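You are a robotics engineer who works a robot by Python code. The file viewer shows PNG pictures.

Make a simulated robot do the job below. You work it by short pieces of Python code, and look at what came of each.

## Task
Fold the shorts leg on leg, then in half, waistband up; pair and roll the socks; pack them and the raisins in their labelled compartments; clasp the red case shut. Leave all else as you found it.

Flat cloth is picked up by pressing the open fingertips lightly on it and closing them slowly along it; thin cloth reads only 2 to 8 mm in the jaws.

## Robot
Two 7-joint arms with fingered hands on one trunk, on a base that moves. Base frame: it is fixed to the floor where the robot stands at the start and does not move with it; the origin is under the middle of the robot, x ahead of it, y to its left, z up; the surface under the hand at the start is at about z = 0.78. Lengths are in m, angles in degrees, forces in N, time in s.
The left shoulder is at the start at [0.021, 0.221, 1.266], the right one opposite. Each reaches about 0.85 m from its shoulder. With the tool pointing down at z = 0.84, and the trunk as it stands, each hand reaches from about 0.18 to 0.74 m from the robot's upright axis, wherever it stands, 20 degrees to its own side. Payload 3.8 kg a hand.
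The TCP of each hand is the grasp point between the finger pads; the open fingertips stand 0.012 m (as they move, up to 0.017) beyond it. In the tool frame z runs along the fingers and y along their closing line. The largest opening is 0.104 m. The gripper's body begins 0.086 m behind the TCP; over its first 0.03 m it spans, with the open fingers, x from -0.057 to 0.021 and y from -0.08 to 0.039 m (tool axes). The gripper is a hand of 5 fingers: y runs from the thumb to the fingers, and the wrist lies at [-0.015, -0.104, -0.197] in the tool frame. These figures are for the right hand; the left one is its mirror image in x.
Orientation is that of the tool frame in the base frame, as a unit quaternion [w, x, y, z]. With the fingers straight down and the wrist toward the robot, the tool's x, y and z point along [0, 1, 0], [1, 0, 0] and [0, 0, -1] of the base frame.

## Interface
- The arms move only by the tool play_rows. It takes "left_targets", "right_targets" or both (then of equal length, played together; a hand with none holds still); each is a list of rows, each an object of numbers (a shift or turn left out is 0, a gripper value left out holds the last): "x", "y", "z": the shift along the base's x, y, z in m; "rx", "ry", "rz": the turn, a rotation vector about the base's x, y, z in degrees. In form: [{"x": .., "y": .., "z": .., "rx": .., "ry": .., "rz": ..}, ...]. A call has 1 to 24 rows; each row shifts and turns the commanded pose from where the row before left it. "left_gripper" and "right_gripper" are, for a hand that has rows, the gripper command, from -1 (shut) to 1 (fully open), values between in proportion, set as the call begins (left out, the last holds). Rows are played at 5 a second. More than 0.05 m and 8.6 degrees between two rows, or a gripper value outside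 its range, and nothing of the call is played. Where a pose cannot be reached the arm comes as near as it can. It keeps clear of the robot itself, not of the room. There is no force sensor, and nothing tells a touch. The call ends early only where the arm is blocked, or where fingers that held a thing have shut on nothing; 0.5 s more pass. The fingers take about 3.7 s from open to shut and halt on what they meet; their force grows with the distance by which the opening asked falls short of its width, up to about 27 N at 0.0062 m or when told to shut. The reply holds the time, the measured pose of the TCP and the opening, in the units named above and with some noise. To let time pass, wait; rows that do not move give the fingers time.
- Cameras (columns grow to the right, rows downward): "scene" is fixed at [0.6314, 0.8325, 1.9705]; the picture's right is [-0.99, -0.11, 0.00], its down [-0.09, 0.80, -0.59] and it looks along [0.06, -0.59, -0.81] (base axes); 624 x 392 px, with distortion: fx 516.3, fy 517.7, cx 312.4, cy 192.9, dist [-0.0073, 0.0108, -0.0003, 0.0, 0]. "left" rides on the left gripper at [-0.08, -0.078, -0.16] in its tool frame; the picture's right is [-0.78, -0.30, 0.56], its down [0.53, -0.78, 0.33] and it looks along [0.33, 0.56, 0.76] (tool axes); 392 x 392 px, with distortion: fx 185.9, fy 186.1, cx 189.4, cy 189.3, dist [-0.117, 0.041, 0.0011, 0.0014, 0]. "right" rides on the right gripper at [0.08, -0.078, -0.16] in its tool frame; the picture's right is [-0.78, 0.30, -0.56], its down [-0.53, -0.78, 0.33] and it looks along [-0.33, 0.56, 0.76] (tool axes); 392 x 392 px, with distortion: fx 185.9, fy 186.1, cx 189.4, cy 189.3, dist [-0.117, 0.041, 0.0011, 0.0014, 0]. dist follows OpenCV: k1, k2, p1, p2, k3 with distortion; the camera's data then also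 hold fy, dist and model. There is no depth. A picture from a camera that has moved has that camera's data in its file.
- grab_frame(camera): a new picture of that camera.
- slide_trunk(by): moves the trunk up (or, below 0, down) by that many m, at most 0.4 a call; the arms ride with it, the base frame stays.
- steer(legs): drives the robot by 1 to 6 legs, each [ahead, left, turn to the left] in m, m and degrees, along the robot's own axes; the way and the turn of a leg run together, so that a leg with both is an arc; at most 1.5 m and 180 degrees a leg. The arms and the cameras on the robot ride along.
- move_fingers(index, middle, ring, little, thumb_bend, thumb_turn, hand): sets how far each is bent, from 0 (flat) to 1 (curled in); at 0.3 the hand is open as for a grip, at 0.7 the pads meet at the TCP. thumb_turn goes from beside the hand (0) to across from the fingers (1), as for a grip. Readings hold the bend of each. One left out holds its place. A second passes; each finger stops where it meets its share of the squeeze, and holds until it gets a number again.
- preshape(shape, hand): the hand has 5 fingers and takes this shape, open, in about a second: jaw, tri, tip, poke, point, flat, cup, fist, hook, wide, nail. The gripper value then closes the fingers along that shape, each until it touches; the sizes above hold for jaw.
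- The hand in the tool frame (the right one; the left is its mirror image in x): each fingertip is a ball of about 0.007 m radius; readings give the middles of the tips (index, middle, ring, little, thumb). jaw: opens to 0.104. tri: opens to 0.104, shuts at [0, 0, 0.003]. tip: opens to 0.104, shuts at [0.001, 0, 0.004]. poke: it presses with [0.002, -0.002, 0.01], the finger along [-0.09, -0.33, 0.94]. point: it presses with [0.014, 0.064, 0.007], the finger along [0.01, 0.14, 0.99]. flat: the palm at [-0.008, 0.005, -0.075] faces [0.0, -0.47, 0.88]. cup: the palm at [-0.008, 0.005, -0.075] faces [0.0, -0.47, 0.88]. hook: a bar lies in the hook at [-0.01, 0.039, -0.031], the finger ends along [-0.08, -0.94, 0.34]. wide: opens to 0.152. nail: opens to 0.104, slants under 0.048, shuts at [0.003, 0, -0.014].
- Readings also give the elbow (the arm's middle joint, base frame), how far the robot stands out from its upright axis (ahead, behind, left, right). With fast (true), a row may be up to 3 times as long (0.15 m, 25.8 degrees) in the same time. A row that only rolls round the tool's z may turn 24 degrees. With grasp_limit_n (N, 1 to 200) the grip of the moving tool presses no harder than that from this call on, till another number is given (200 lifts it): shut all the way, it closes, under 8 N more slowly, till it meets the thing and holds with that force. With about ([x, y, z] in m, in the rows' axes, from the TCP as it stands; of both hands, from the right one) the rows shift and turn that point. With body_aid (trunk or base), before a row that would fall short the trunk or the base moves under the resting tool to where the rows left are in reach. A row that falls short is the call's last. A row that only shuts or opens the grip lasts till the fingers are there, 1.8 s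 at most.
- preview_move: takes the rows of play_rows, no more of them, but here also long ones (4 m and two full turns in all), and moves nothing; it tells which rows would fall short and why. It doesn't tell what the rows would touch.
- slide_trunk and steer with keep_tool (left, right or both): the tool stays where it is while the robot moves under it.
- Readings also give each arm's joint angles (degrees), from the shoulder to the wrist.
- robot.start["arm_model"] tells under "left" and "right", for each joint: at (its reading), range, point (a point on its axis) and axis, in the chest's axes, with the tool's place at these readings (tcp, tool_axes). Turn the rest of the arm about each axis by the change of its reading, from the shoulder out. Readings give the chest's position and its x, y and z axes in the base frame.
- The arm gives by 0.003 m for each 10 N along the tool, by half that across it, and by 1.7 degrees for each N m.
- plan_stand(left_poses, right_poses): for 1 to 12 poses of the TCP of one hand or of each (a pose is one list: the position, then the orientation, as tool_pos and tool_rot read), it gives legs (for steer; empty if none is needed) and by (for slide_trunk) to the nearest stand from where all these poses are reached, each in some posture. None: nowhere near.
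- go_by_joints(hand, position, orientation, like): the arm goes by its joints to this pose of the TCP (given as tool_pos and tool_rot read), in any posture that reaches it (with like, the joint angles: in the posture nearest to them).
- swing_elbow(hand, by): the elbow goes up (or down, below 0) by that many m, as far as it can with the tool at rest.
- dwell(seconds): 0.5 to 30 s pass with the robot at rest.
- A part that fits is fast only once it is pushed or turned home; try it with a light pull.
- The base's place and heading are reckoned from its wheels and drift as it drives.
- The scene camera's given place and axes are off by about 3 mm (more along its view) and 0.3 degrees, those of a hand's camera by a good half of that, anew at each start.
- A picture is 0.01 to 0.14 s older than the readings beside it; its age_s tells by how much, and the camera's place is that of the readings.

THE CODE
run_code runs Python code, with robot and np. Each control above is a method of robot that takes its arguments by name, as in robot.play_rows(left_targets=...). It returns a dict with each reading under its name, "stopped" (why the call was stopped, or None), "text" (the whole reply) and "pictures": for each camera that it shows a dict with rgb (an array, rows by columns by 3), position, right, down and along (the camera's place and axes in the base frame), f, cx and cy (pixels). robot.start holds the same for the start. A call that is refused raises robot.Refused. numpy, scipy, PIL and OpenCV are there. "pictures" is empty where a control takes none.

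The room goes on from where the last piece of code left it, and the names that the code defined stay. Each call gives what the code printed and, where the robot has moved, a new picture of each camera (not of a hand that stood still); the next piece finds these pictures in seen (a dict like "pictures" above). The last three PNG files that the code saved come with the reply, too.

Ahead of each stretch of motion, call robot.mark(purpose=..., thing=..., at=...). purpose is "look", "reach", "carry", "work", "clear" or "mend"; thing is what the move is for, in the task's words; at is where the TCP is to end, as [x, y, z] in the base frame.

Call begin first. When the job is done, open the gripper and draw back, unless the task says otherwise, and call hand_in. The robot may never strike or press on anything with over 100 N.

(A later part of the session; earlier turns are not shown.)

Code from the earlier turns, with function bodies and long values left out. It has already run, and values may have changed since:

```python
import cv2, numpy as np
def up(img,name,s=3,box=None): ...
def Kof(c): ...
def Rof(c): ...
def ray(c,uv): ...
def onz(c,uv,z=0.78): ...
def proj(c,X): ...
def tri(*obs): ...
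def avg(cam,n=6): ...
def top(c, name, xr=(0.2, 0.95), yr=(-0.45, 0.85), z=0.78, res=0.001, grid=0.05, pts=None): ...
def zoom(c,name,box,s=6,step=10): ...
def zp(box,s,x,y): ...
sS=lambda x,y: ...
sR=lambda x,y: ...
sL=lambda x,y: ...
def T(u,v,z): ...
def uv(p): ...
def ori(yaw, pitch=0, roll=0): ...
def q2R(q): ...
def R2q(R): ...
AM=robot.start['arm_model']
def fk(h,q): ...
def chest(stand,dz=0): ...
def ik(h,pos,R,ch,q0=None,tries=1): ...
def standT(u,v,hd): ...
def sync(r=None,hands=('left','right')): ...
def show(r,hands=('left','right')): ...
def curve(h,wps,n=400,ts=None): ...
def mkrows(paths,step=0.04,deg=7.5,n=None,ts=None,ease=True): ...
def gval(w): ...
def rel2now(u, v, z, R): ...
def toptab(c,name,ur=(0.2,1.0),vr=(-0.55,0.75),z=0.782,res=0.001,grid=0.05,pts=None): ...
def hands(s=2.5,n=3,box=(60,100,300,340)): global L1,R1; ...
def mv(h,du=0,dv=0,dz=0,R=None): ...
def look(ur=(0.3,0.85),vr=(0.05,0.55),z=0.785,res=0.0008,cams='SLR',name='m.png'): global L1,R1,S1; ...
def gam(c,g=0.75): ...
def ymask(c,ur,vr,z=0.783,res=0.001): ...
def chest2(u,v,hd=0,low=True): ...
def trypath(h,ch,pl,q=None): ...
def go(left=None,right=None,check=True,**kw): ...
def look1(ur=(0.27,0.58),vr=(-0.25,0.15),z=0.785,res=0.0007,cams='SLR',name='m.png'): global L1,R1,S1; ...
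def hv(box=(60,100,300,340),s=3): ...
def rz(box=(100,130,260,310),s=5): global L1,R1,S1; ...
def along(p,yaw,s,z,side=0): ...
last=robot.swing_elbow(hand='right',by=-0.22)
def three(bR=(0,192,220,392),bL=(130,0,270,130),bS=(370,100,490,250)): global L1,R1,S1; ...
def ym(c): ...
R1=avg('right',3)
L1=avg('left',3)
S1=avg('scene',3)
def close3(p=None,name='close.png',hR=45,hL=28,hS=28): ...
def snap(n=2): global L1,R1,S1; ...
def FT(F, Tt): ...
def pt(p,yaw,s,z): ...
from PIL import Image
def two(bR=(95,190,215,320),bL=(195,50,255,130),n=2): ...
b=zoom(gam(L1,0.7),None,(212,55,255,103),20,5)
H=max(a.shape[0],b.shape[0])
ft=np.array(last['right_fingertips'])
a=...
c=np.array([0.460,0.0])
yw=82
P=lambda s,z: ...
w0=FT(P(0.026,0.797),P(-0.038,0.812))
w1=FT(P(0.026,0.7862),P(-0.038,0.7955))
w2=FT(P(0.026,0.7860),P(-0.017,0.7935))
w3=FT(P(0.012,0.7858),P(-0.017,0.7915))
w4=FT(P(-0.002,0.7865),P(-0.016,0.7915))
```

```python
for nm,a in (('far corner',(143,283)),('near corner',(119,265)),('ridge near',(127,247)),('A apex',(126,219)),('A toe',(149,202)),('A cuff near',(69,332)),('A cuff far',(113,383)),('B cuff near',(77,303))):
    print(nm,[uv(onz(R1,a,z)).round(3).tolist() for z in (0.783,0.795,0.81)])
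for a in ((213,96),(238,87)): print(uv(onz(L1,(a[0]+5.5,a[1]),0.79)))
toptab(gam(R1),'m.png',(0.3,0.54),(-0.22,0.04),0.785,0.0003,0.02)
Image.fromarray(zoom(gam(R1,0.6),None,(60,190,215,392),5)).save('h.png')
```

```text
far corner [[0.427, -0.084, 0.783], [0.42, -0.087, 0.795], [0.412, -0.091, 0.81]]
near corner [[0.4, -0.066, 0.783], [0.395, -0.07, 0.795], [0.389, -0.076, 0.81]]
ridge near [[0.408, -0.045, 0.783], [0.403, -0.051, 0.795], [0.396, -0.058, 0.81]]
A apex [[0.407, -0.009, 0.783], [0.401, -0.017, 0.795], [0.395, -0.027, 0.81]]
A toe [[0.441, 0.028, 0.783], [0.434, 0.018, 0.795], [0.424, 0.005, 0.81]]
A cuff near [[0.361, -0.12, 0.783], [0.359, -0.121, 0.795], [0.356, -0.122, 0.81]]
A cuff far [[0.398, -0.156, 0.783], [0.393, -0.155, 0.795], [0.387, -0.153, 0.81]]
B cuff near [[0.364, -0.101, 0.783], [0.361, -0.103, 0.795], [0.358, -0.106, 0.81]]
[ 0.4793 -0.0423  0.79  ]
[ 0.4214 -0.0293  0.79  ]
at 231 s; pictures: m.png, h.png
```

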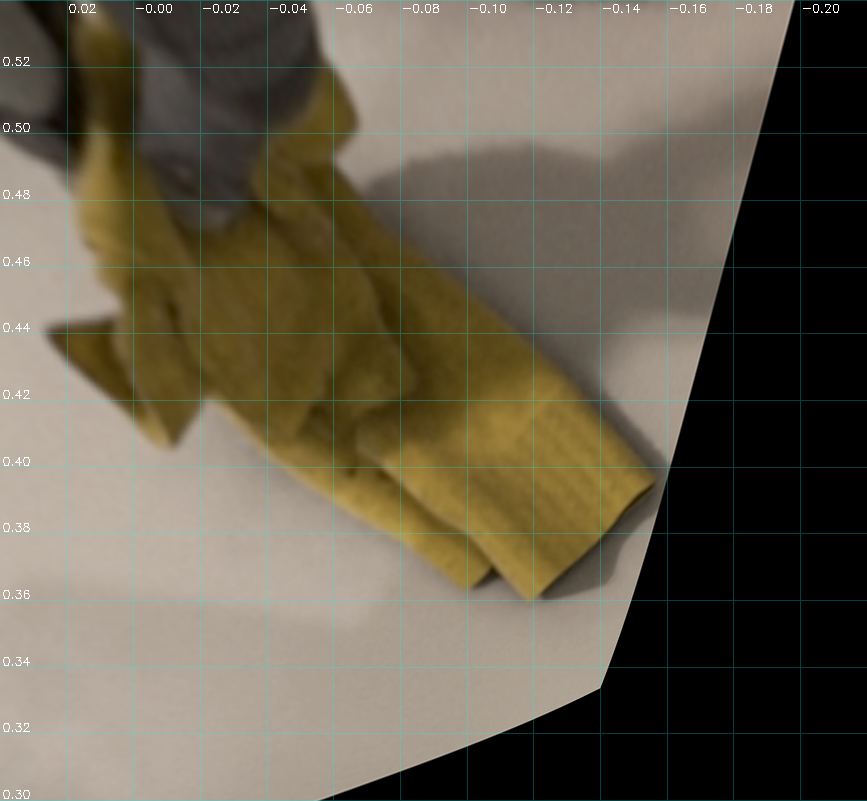

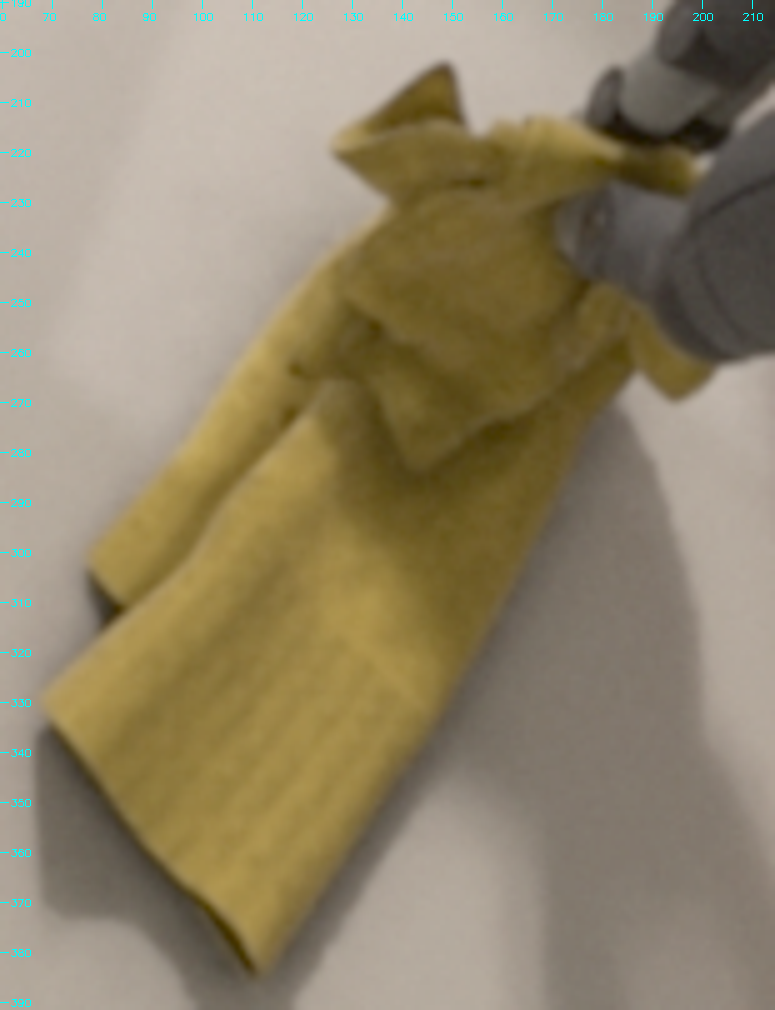

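```python
go(right=[(T(0.428,-0.070,0.856),ori(63,38)),(T(0.412,-0.097,0.843),ori(57,46))],n=6)
two((80,175,225,325),(195,35,265,115))
```

```text
6 rows
t 232.3 stopped None base [0.0302, 0.1054, 1.6] chest [0.0361, 0.1046, 1.1664]
  right uvz [ 0.4118 -0.0978  0.8434] err mm [-0.2 -0.8  0.4] deg [ 0.  -0.4 -0.2] w 0.0 bend [0.68, 0.68, 0.71, 0.72, 0.68, 1.0] q [-11, 50, -8, 114, 131, -43, -94]
at 233 s; pictures: scene, right, h.png
```

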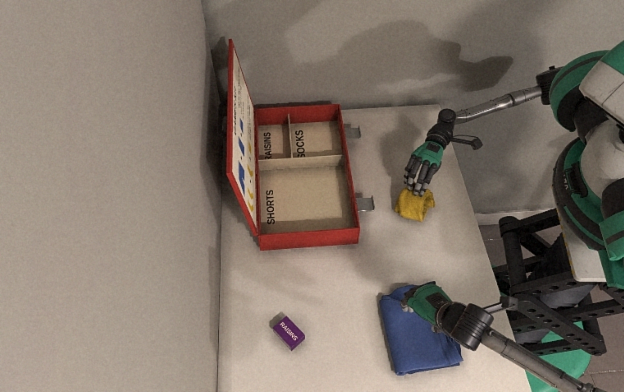

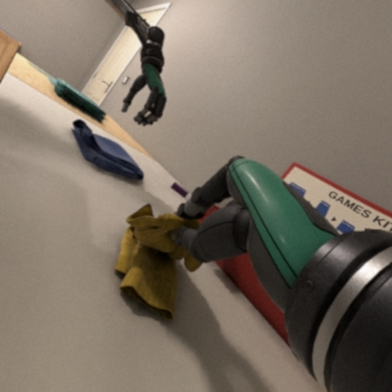

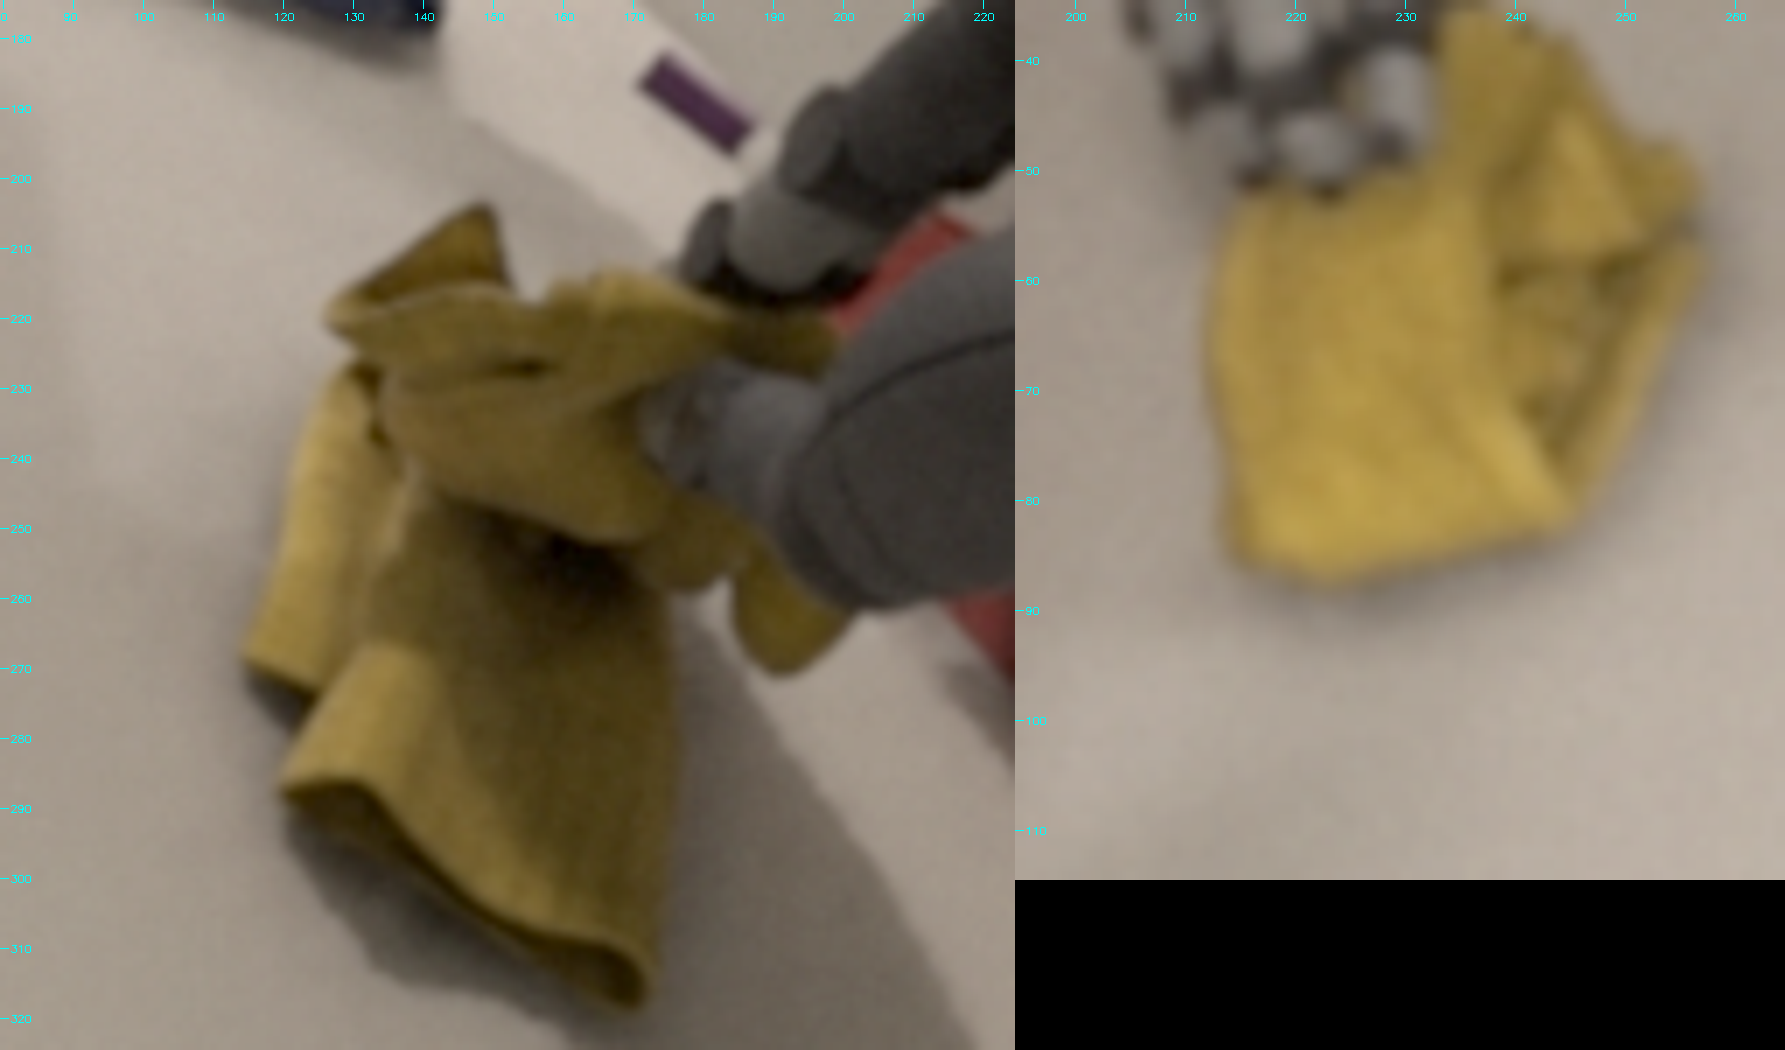

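```python
for nm,a in (('A cuff near',(120,287)),('A cuff far',(171,318)),('B cuff near',(114,269)),('flap far',(163,252)),('flap near',(133,236))):
    print(nm,[uv(onz(R1,a,z)).round(3).tolist() for z in (0.780,0.788,0.795,0.81)])
for a in ((215,86),(223,87),(245,82),(257,57),(256,50)): print(a,uv(onz(L1,(a[0]+5.5,a[1]),0.787)))
toptab(gam(S1),'m.png',(0.3,0.54),(-0.22,0.04),0.79,0.0004,0.02)
```

```text
A cuff near [[0.362, -0.117, 0.78], [0.354, -0.122, 0.788], [0.348, -0.127, 0.795], [0.334, -0.137, 0.81]]
A cuff far [[0.398, -0.154, 0.78], [0.388, -0.157, 0.788], [0.38, -0.16, 0.795], [0.361, -0.165, 0.81]]
B cuff near [[0.364, -0.098, 0.78], [0.356, -0.104, 0.788], [0.349, -0.11, 0.795], [0.335, -0.123, 0.81]]
flap far [[0.45, -0.074, 0.78], [0.437, -0.082, 0.788], [0.425, -0.089, 0.795], [0.4, -0.105, 0.81]]
flap near [[0.412, -0.048, 0.78], [0.401, -0.058, 0.788], [0.392, -0.067, 0.795], [0.372, -0.086, 0.81]]
(215, 86) [ 0.4707 -0.0763  0.787 ]
(223, 87) [ 0.4529 -0.0581  0.787 ]
(245, 82) [ 0.4051 -0.0373  0.787 ]
(257, 57) [ 0.3652 -0.0947  0.787 ]
(256, 50) [ 0.3614 -0.1199  0.787 ]
at 233 s; pictures: m.png
```

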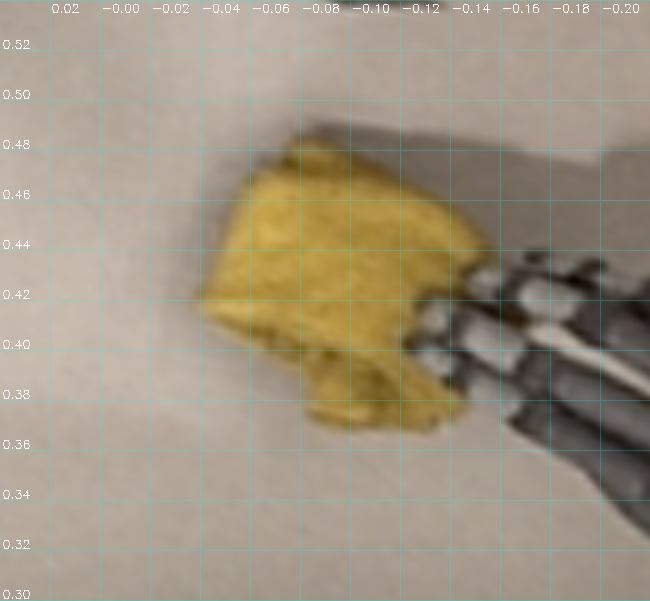

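```python
go(right=[(T(0.404,-0.109,0.815),ori(57,46)),(T(0.409,-0.101,0.807),ori(57,44)),(T(0.419,-0.085,0.806),ori(57,40))],n=7)
two((80,175,225,325),(195,45,265,115))
for a in ((215,86),): pass
toptab(gam(S1),'m.png',(0.3,0.54),(-0.22,0.04),0.79,0.0004,0.02)
```

```text
7 rows
t 234.5 stopped None base [0.0302, 0.1054, 1.5] chest [0.0363, 0.1047, 1.1661]
  right uvz [ 0.4183 -0.0862  0.8073] err mm [-0.7 -1.2  1.3] deg [ 0.1 -0.3 -0.3] w 0.0 bend [0.68, 0.68, 0.71, 0.72, 0.68, 1.0] q [-6, 51, -16, 111, 124, -39, -90]
at 234 s; pictures: scene, right, h.png, m.png
```

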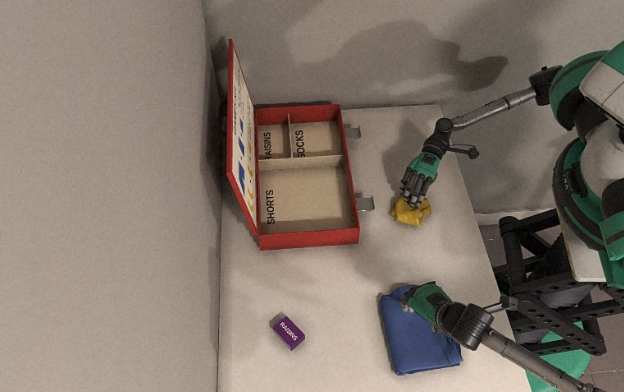

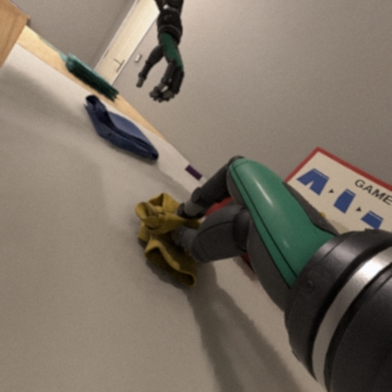

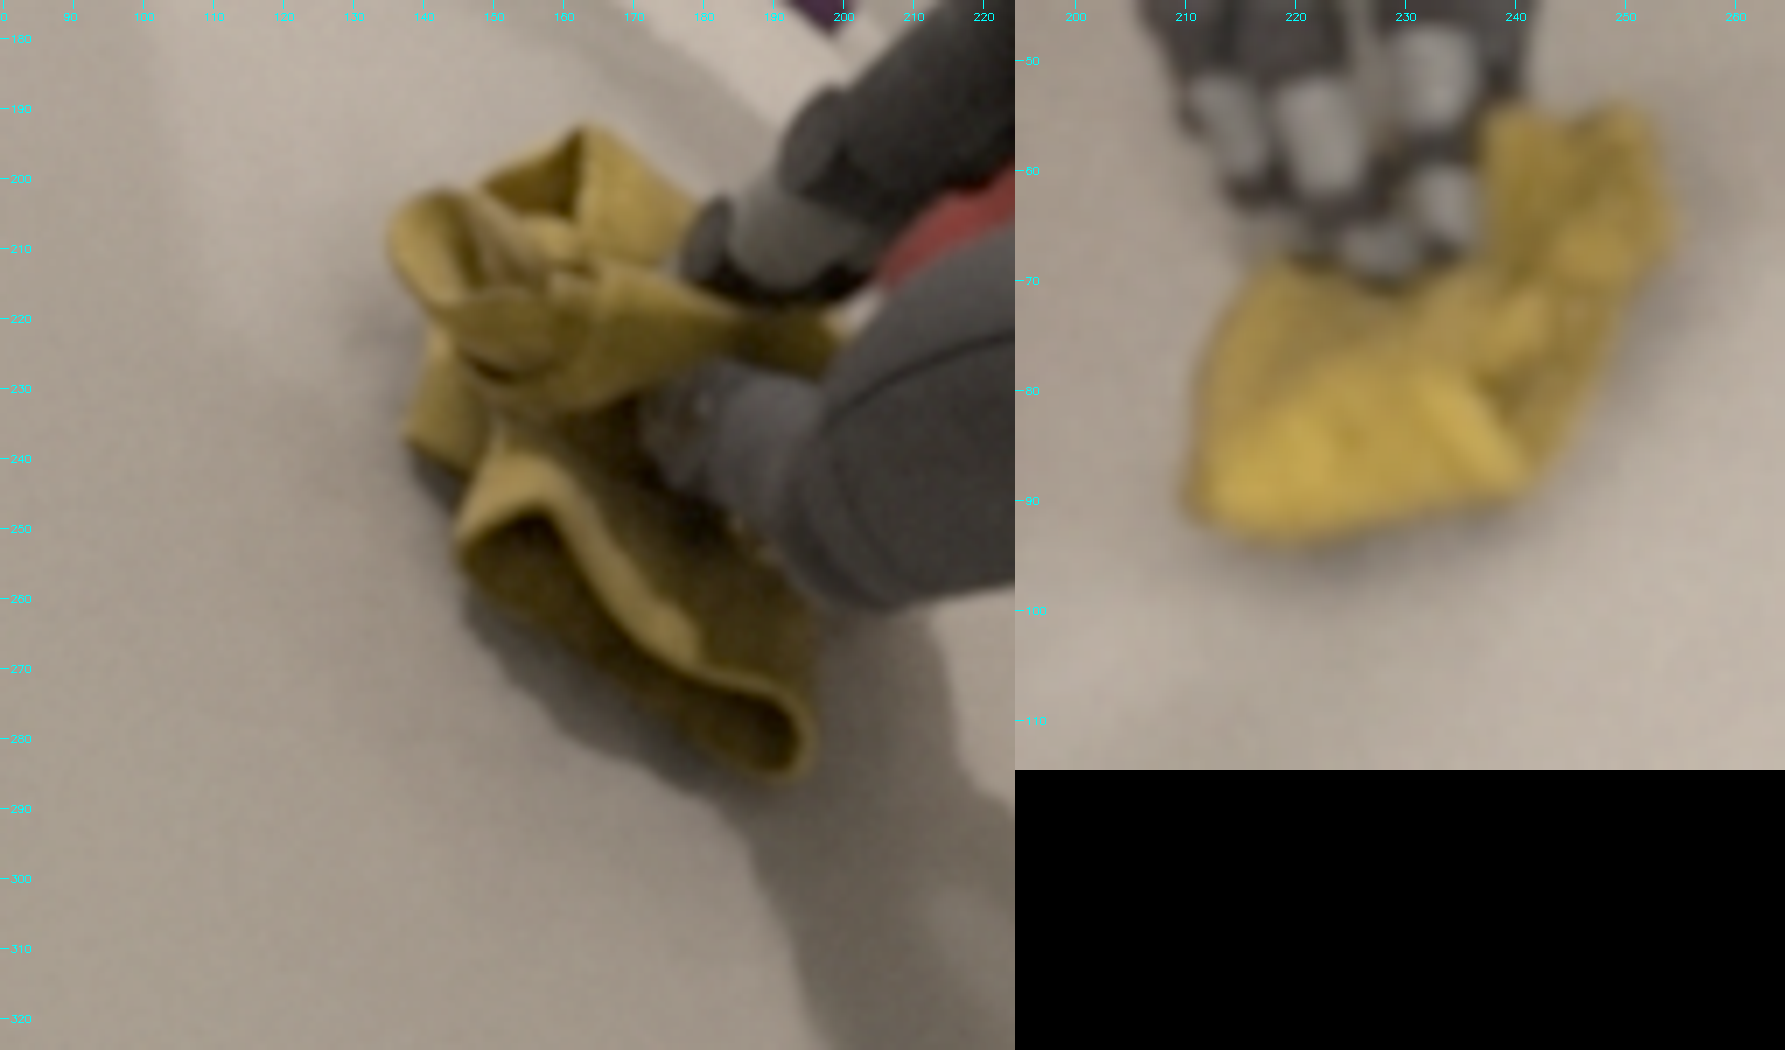

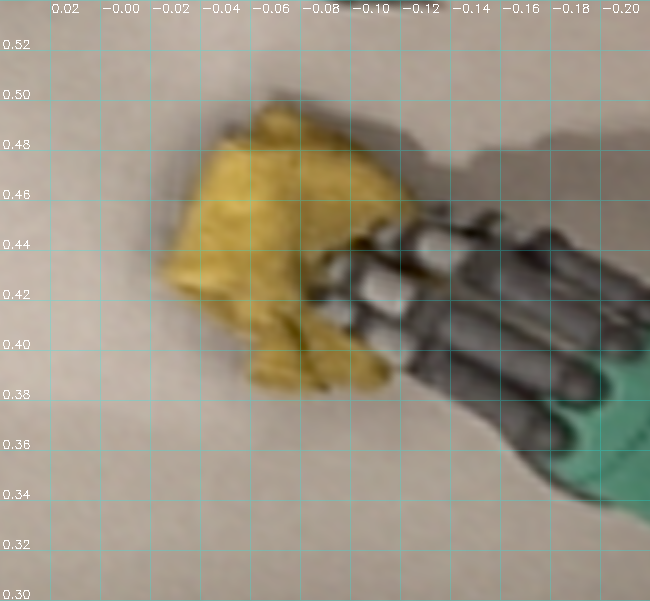

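```python
for nm,a in (('A cuff near',(146,254)),('A cuff far',(192,285)),('B cuff near',(137,237)),('B2',(147,242)),('loop top',(163,193))):
    print(nm,[uv(onz(R1,a,z)).round(3).tolist() for z in (0.780,0.785,0.79,0.81,0.82)])
for a in ((211,91),(219,94),(241,89),(255,66),(251,55)): print(a,uv(onz(L1,(a[0]+5.5,a[1]),0.787)))
def tips(h='right'):
    ft=np.array(last[h+'_fingertips']); return np.array(last[h+'_tool_pos'])+q2R(last[h+'_tool_rot']).apply(ft)
for q in tips(): print(uv(q),proj(R1,q).round(1),proj(L1,q).round(1))
print(AM['right']['range'])
```

```text
A cuff near [[0.376, -0.102, 0.78], [0.37, -0.105, 0.785], [0.364, -0.109, 0.79], [0.341, -0.125, 0.81], [0.33, -0.133, 0.82]]
A cuff far [[0.41, -0.138, 0.78], [0.403, -0.14, 0.785], [0.396, -0.142, 0.79], [0.366, -0.15, 0.81], [0.35, -0.154, 0.82]]
B cuff near [[0.375, -0.082, 0.78], [0.369, -0.087, 0.785], [0.364, -0.092, 0.79], [0.341, -0.112, 0.81], [0.329, -0.121, 0.82]]
B2 [[0.384, -0.088, 0.78], [0.378, -0.092, 0.785], [0.372, -0.097, 0.79], [0.347, -0.115, 0.81], [0.335, -0.124, 0.82]]
loop top [[0.477, 0.019, 0.78], [0.466, 0.009, 0.785], [0.455, -0.001, 0.79], [0.412, -0.041, 0.81], [0.39, -0.061, 0.82]]
(211, 91) [ 0.4826 -0.0667  0.787 ]
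(219, 94) [ 0.4653 -0.0423  0.787 ]
(241, 89) [ 0.4169 -0.0227  0.787 ]
(255, 66) [ 0.3756 -0.0696  0.787 ]
(251, 55) [ 0.3746 -0.1127  0.787 ]
[ 0.4161 -0.0774  0.8058] [[179.2 218.5]] [[239.1  66.9]]
[ 0.4295 -0.0832  0.806 ] [[189.5 223.5]] [[232.9  68.6]]
[ 0.4418 -0.1007  0.8068] [[205.  235.5]] [[226.6  67. ]]
[ 0.4504 -0.1148  0.8177] [[223.1 238.5]] [[220.5  61.8]]
[ 0.4157 -0.0926  0.7979] [[181.8 234.5]] [[239.3  65.9]]
[[-66.0, 170.0], [-23.0, 147.0], [-147.0, 147.0], [2.0, 144.0], [-164.0, 164.0], [-115.0, 115.0], [-172.0, 172.0]]
at 234 s; pictures: none, as the robot has not moved
```

```python
w1=FT((0.4235,-0.080,0.7995),(0.410,-0.1005,0.7865)); print(w1[1:])
go(right=[w1[0],w1[0]],rw=0.014,n=5,ts=[4,5],ease=False)
two((110,175,225,300),(195,45,265,115))
```

```text
(np.float64(0.013275888824662309), np.float64(56.6), np.float64(30.3))
5 rows
t 235.9 stopped None base [0.0302, 0.1054, 1.5] chest [0.0365, 0.1046, 1.1661]
  right uvz [ 0.4158 -0.0918  0.7962] err mm [ 0.  -0.1  0.2] deg [ 0.1 -0.4 -0.2] w 0.0175 bend [0.65, 0.65, 0.65, 0.66, 0.78, 1.0] q [0, 59, -24, 115, 113, -32, -75]
at 236 s; pictures: scene, right, h.png
```

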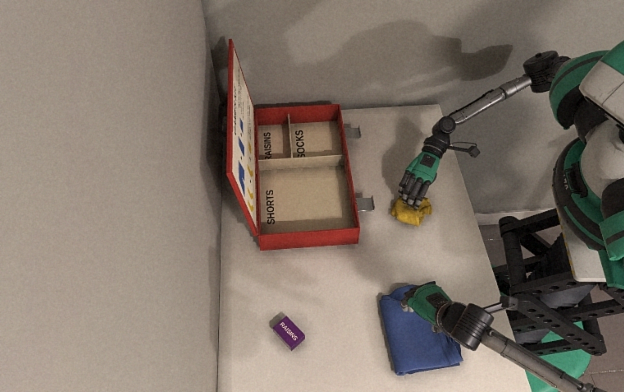

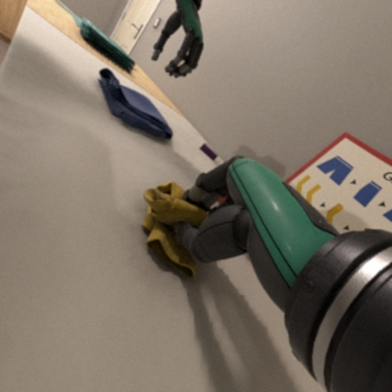

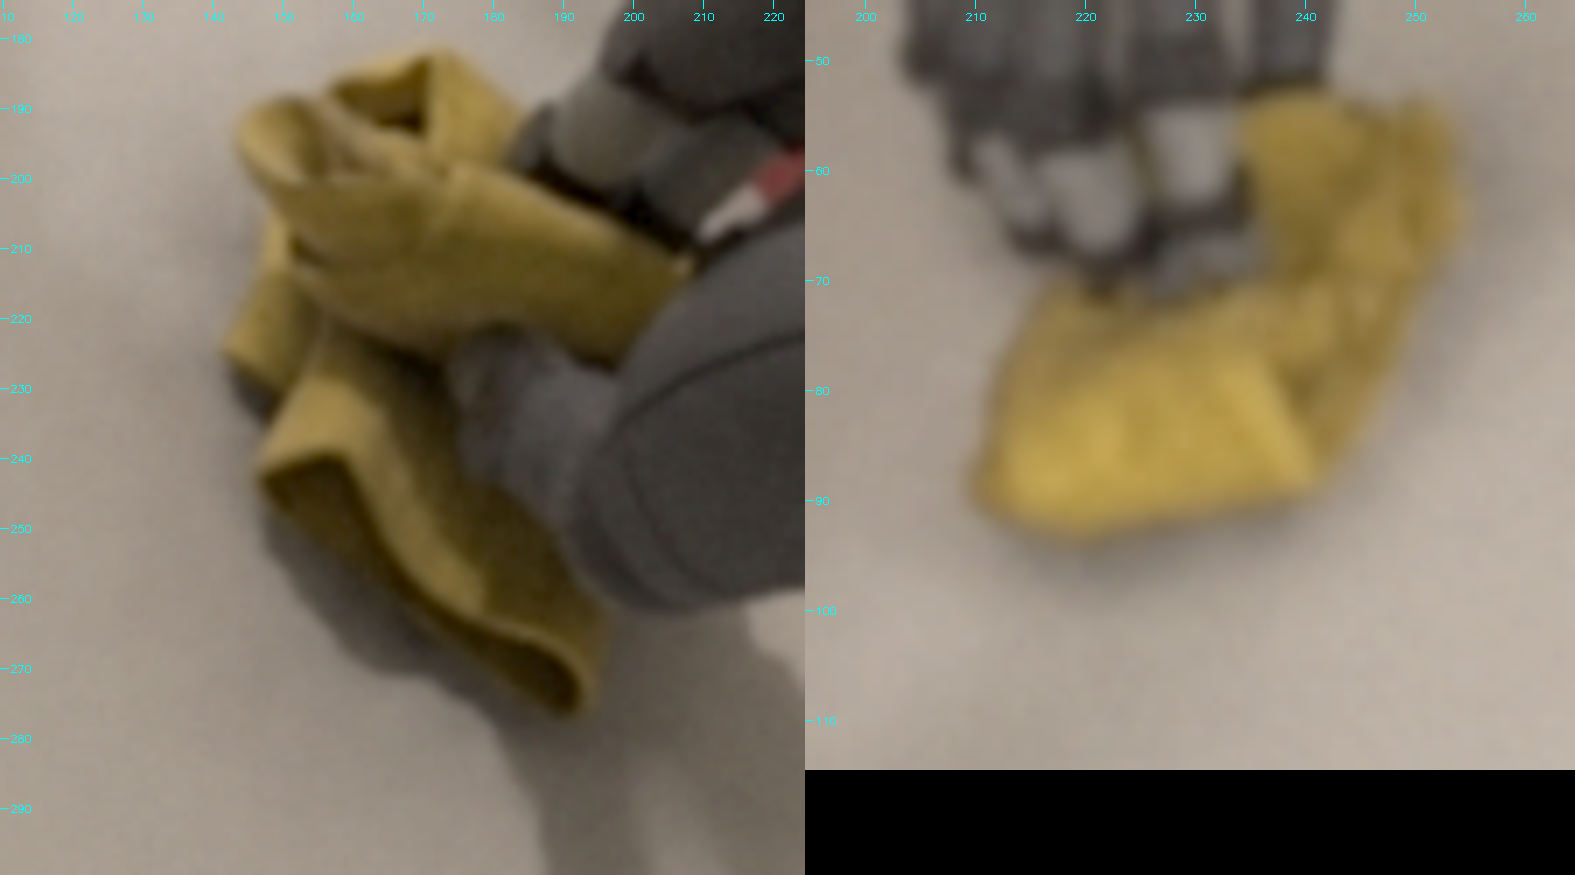

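```python
for q in tips(): print(uv(q))
th=(0.410,-0.1005,0.7872)
w1=FT(pt(th,57,0.041,0.7985),th); w2=FT(pt(th,57,0.057,0.798),th); print(w1[1:],w2[1:])
go(right=[w1[0],w2[0],w2[0]],rw=0.044,n=6,ts=[2.6,5.4,6],ease=False)
for q in tips(): print(uv(q))
two((100,165,225,300),(195,45,265,115))
```

```text
[ 0.419  -0.0763  0.8012]
[ 0.4331 -0.0864  0.8009]
[ 0.4457 -0.0984  0.8016]
[ 0.4561 -0.1096  0.8139]
[ 0.4134 -0.0935  0.7946]
(np.float64(0.028028696194452044), np.float64(57.0), np.float64(16.8)) (np.float64(0.04351413620834149), np.float64(57.0), np.float64(11.7))
6 rows
t 237.6 stopped None base [0.0302, 0.1053, 1.5] chest [0.0366, 0.1048, 1.166]
  right uvz [ 0.4252 -0.0779  0.7967] err mm [ 0.  -0.7  0.7] deg [-0.2 -0.2 -0.2] w 0.029 bend [0.64, 0.61, 0.59, 0.59, 0.63, 1.0] q [24, 60, -42, 119, 76, -41, -32]
[ 0.4291 -0.0604  0.798 ]
[ 0.4445 -0.0671  0.7986]
[ 0.4604 -0.0754  0.8018]
[ 0.472  -0.0852  0.8128]
[ 0.4206 -0.082   0.7985]
at 238 s; pictures: scene, right, h.png
```

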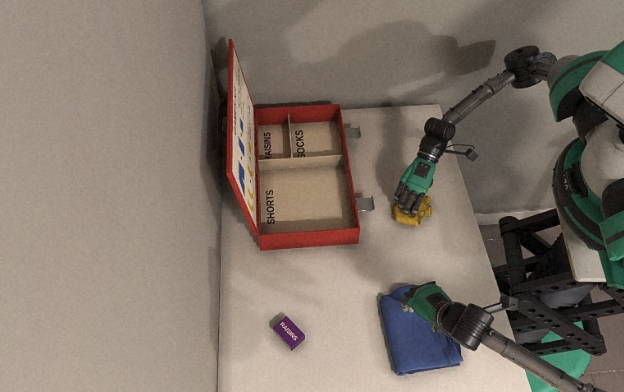

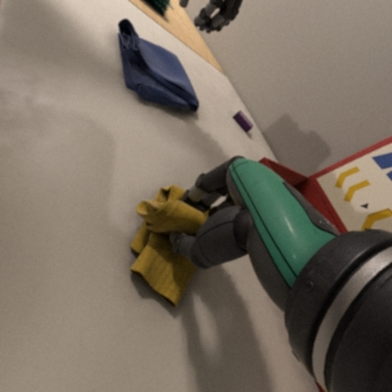

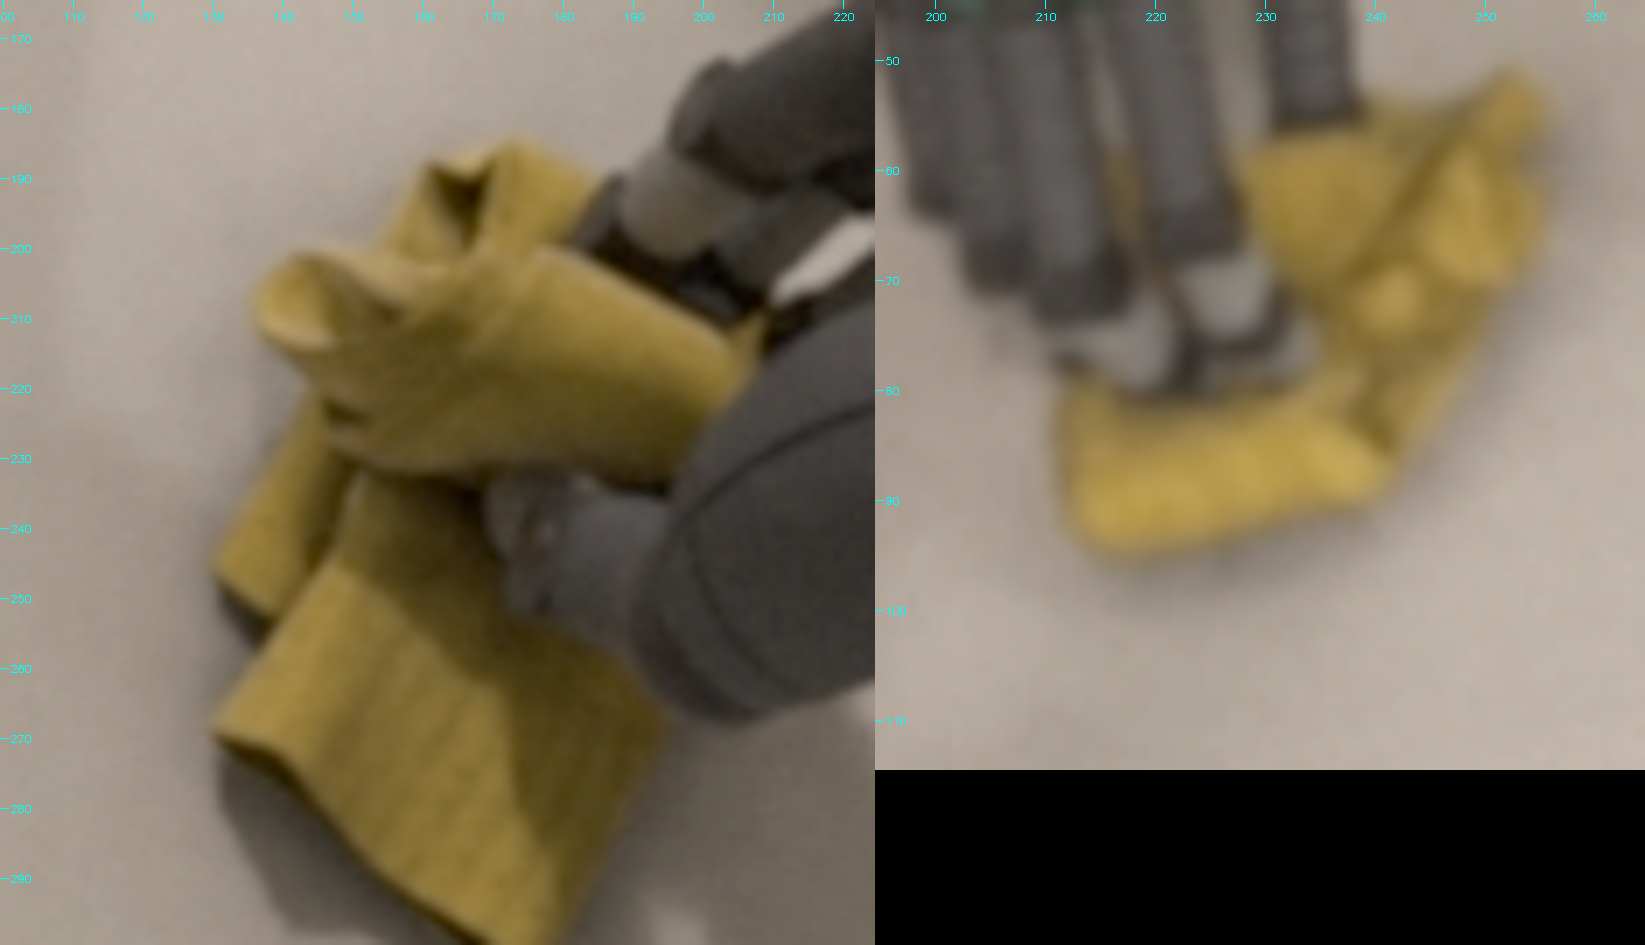

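```python
r=robot.grab_frame(camera='right'); print({k:r[k] for k in r if k.startswith('right') or k=='time_s'})
last.update({k:r[k] for k in r if k not in('pictures','text')})
for q in tips(): print(uv(q),proj(R1,q).round(1))
toptab(gam(R1),'m.png',(0.33,0.52),(-0.17,0.02),0.785,0.00025,0.02)
for a in ((211,91),(219,94),(241,89),(255,66),(254,52)): print(a,uv(onz(L1,(a[0]+5.5,a[1]),0.787)))
```

```text
{}
[ 0.4291 -0.0604  0.798 ] [[184.9 208.3]]
[ 0.4445 -0.0671  0.7986] [[197.3 213.6]]
[ 0.4604 -0.0754  0.8018] [[211.  218.9]]
[ 0.472  -0.0852  0.8128] [[227.1 222.8]]
[ 0.4206 -0.082   0.7985] [[184.5 227.7]]
(211, 91) [ 0.4827 -0.0668  0.787 ]
(219, 94) [ 0.4654 -0.0425  0.787 ]
(241, 89) [ 0.417  -0.0228  0.787 ]
(255, 66) [ 0.3756 -0.0698  0.787 ]
(254, 52) [ 0.3667 -0.1172  0.787 ]
at 238 s; pictures: m.png
```

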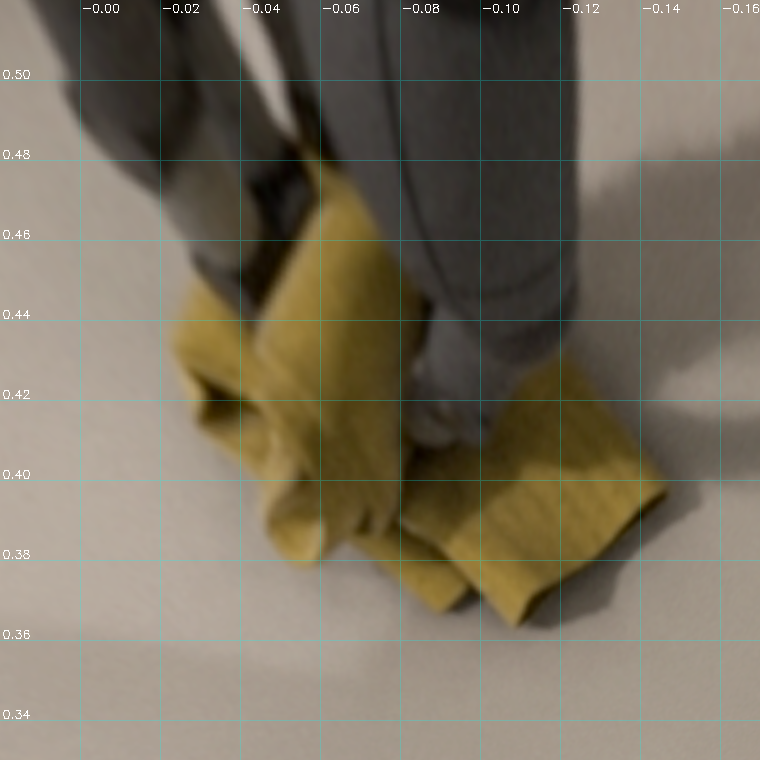

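```python
th=(0.408,-0.103)
wa=FT(pt(th,57,0.056,0.822),(*th,0.798)); wb=FT(pt(th,57,0.091,0.820),(*th,0.796)); wc=FT(pt(th,57,0.095,0.7864),(*th,0.7945))
print(wa[1:],wb[1:],wc[1:])
robot.mark(purpose='reach',thing='socks',at=wc[0][0].tolist())
go(right=[wa[0],wb[0],wc[0]],rw=0.081,n=11,ts=[2,7,11],ease=False)
for q in tips(): print(uv(q))
two((100,165,225,320),(190,45,265,125))
```

```text
(np.float64(0.04642618484691123), np.float64(57.0), np.float64(24.2)) (np.float64(0.0796116358374457), np.float64(57.0), np.float64(15.4)) (np.float64(0.08084469046569925), np.float64(57.0), np.float64(-4.3))
11 rows
t 241.0 stopped None base [0.0302, 0.1054, 1.5] chest [0.0366, 0.1049, 1.1661]
  right uvz [ 0.4334 -0.064   0.7948] err mm [-0.7 -1.   0.9] deg [-0.4 -0.2 -0.1] w 0.0825 bend [0.39, 0.39, 0.39, 0.39, 0.38, 0.98] q [37, 49, -50, 117, 62, -64, -16]
[ 0.454  -0.021   0.7872]
[ 0.4683 -0.0306  0.7868]
[ 0.4821 -0.039   0.7907]
[ 0.4962 -0.0454  0.8069]
[ 0.4061 -0.1052  0.7957]
at 241 s; pictures: scene, right, h.png
```

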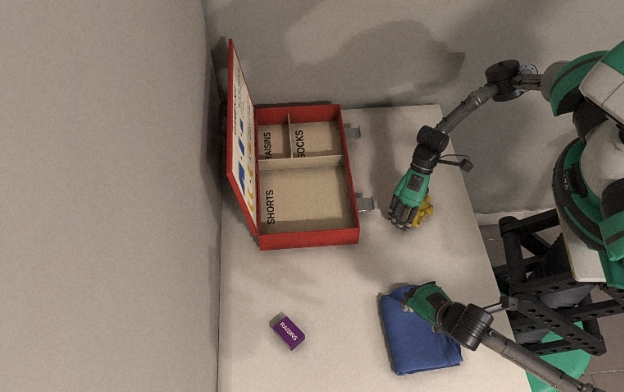

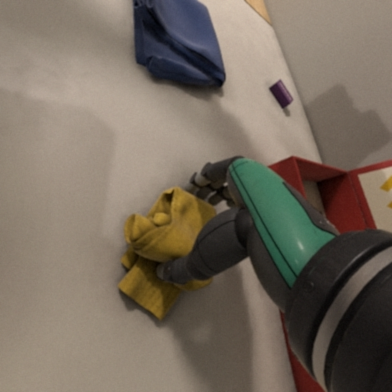

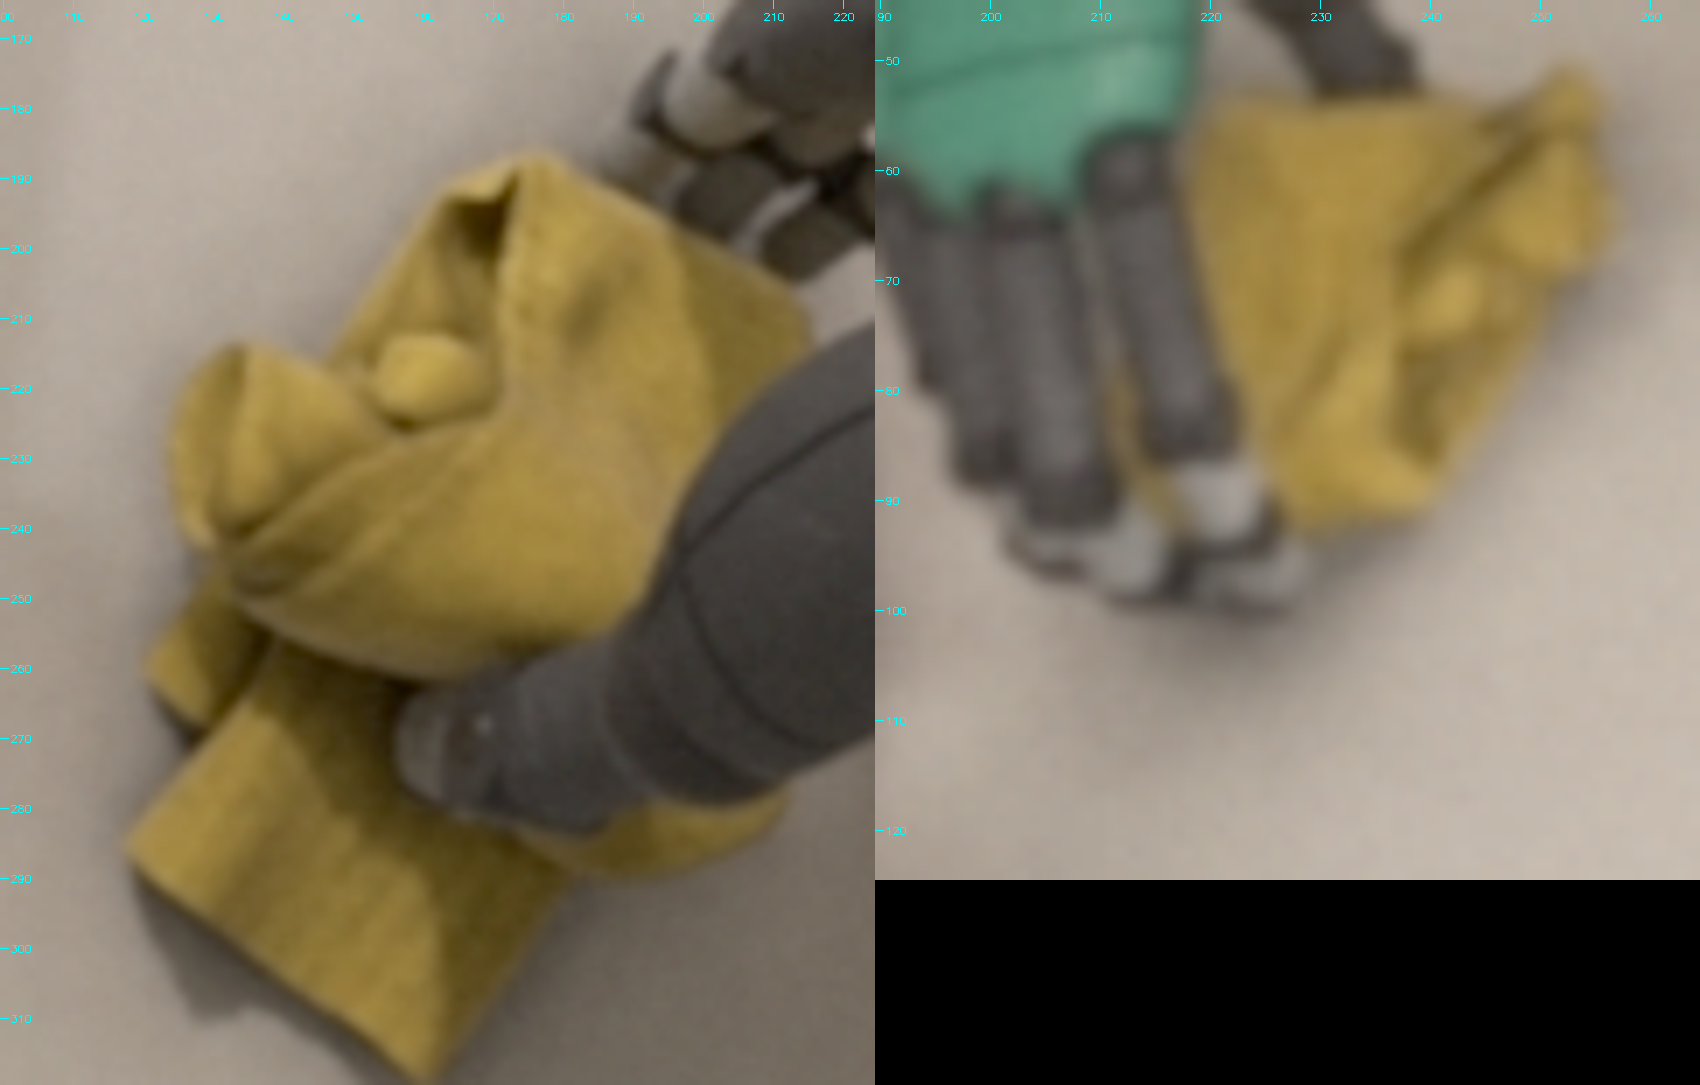

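```python
th=(0.408,-0.103); P=lambda s,z:pt(th,57,s,z)
W=[FT(P(0.090,0.7861),P(0.026,0.7965)),FT(P(0.068,0.7861),P(0.030,0.796)),FT(P(0.054,0.792),P(0.030,0.797)),FT(P(0.0445,0.799),P(0.030,0.800))]
print([w[1:] for w in W])
robot.mark(purpose='work',thing='socks',at=W[-1][0][0].tolist())
go(right=[w[0] for w in W]+[W[-1][0]],rw=0,n=16,ts=[5.5,10.3,12.8,14.6,16],ease=False)
for q in tips(): print(uv(q))
two((100,165,225,320),(195,45,265,115))
```

```text
[(np.float64(0.050339494137446816), np.float64(57.0), np.float64(-8.3)), (np.float64(0.024768435161080737), np.float64(57.0), np.float64(-13.1)), (np.float64(0.01001530134426252), np.float64(56.9), np.float64(-9.4)), (np.float64(3.444185374860617e-05), np.float64(57.1), np.float64(-0.0))]
16 rows
t 244.7 stopped None base [0.0302, 0.1054, 1.5] chest [0.0365, 0.1048, 1.1661]
  right uvz [ 0.4281 -0.0729  0.8035] err mm [-0.2 -1.2  0.5] deg [-0.3 -0.3 -0.1] w 0.0 bend [0.68, 0.69, 0.71, 0.72, 0.67, 1.0] q [33, 54, -47, 120, 66, -58, -19]
[ 0.4251 -0.064   0.7984]
[ 0.436  -0.0713  0.7984]
[ 0.452  -0.0875  0.8023]
[ 0.4653 -0.094   0.8165]
[ 0.419  -0.0849  0.7994]
at 248 s; pictures: scene, right, h.png
```

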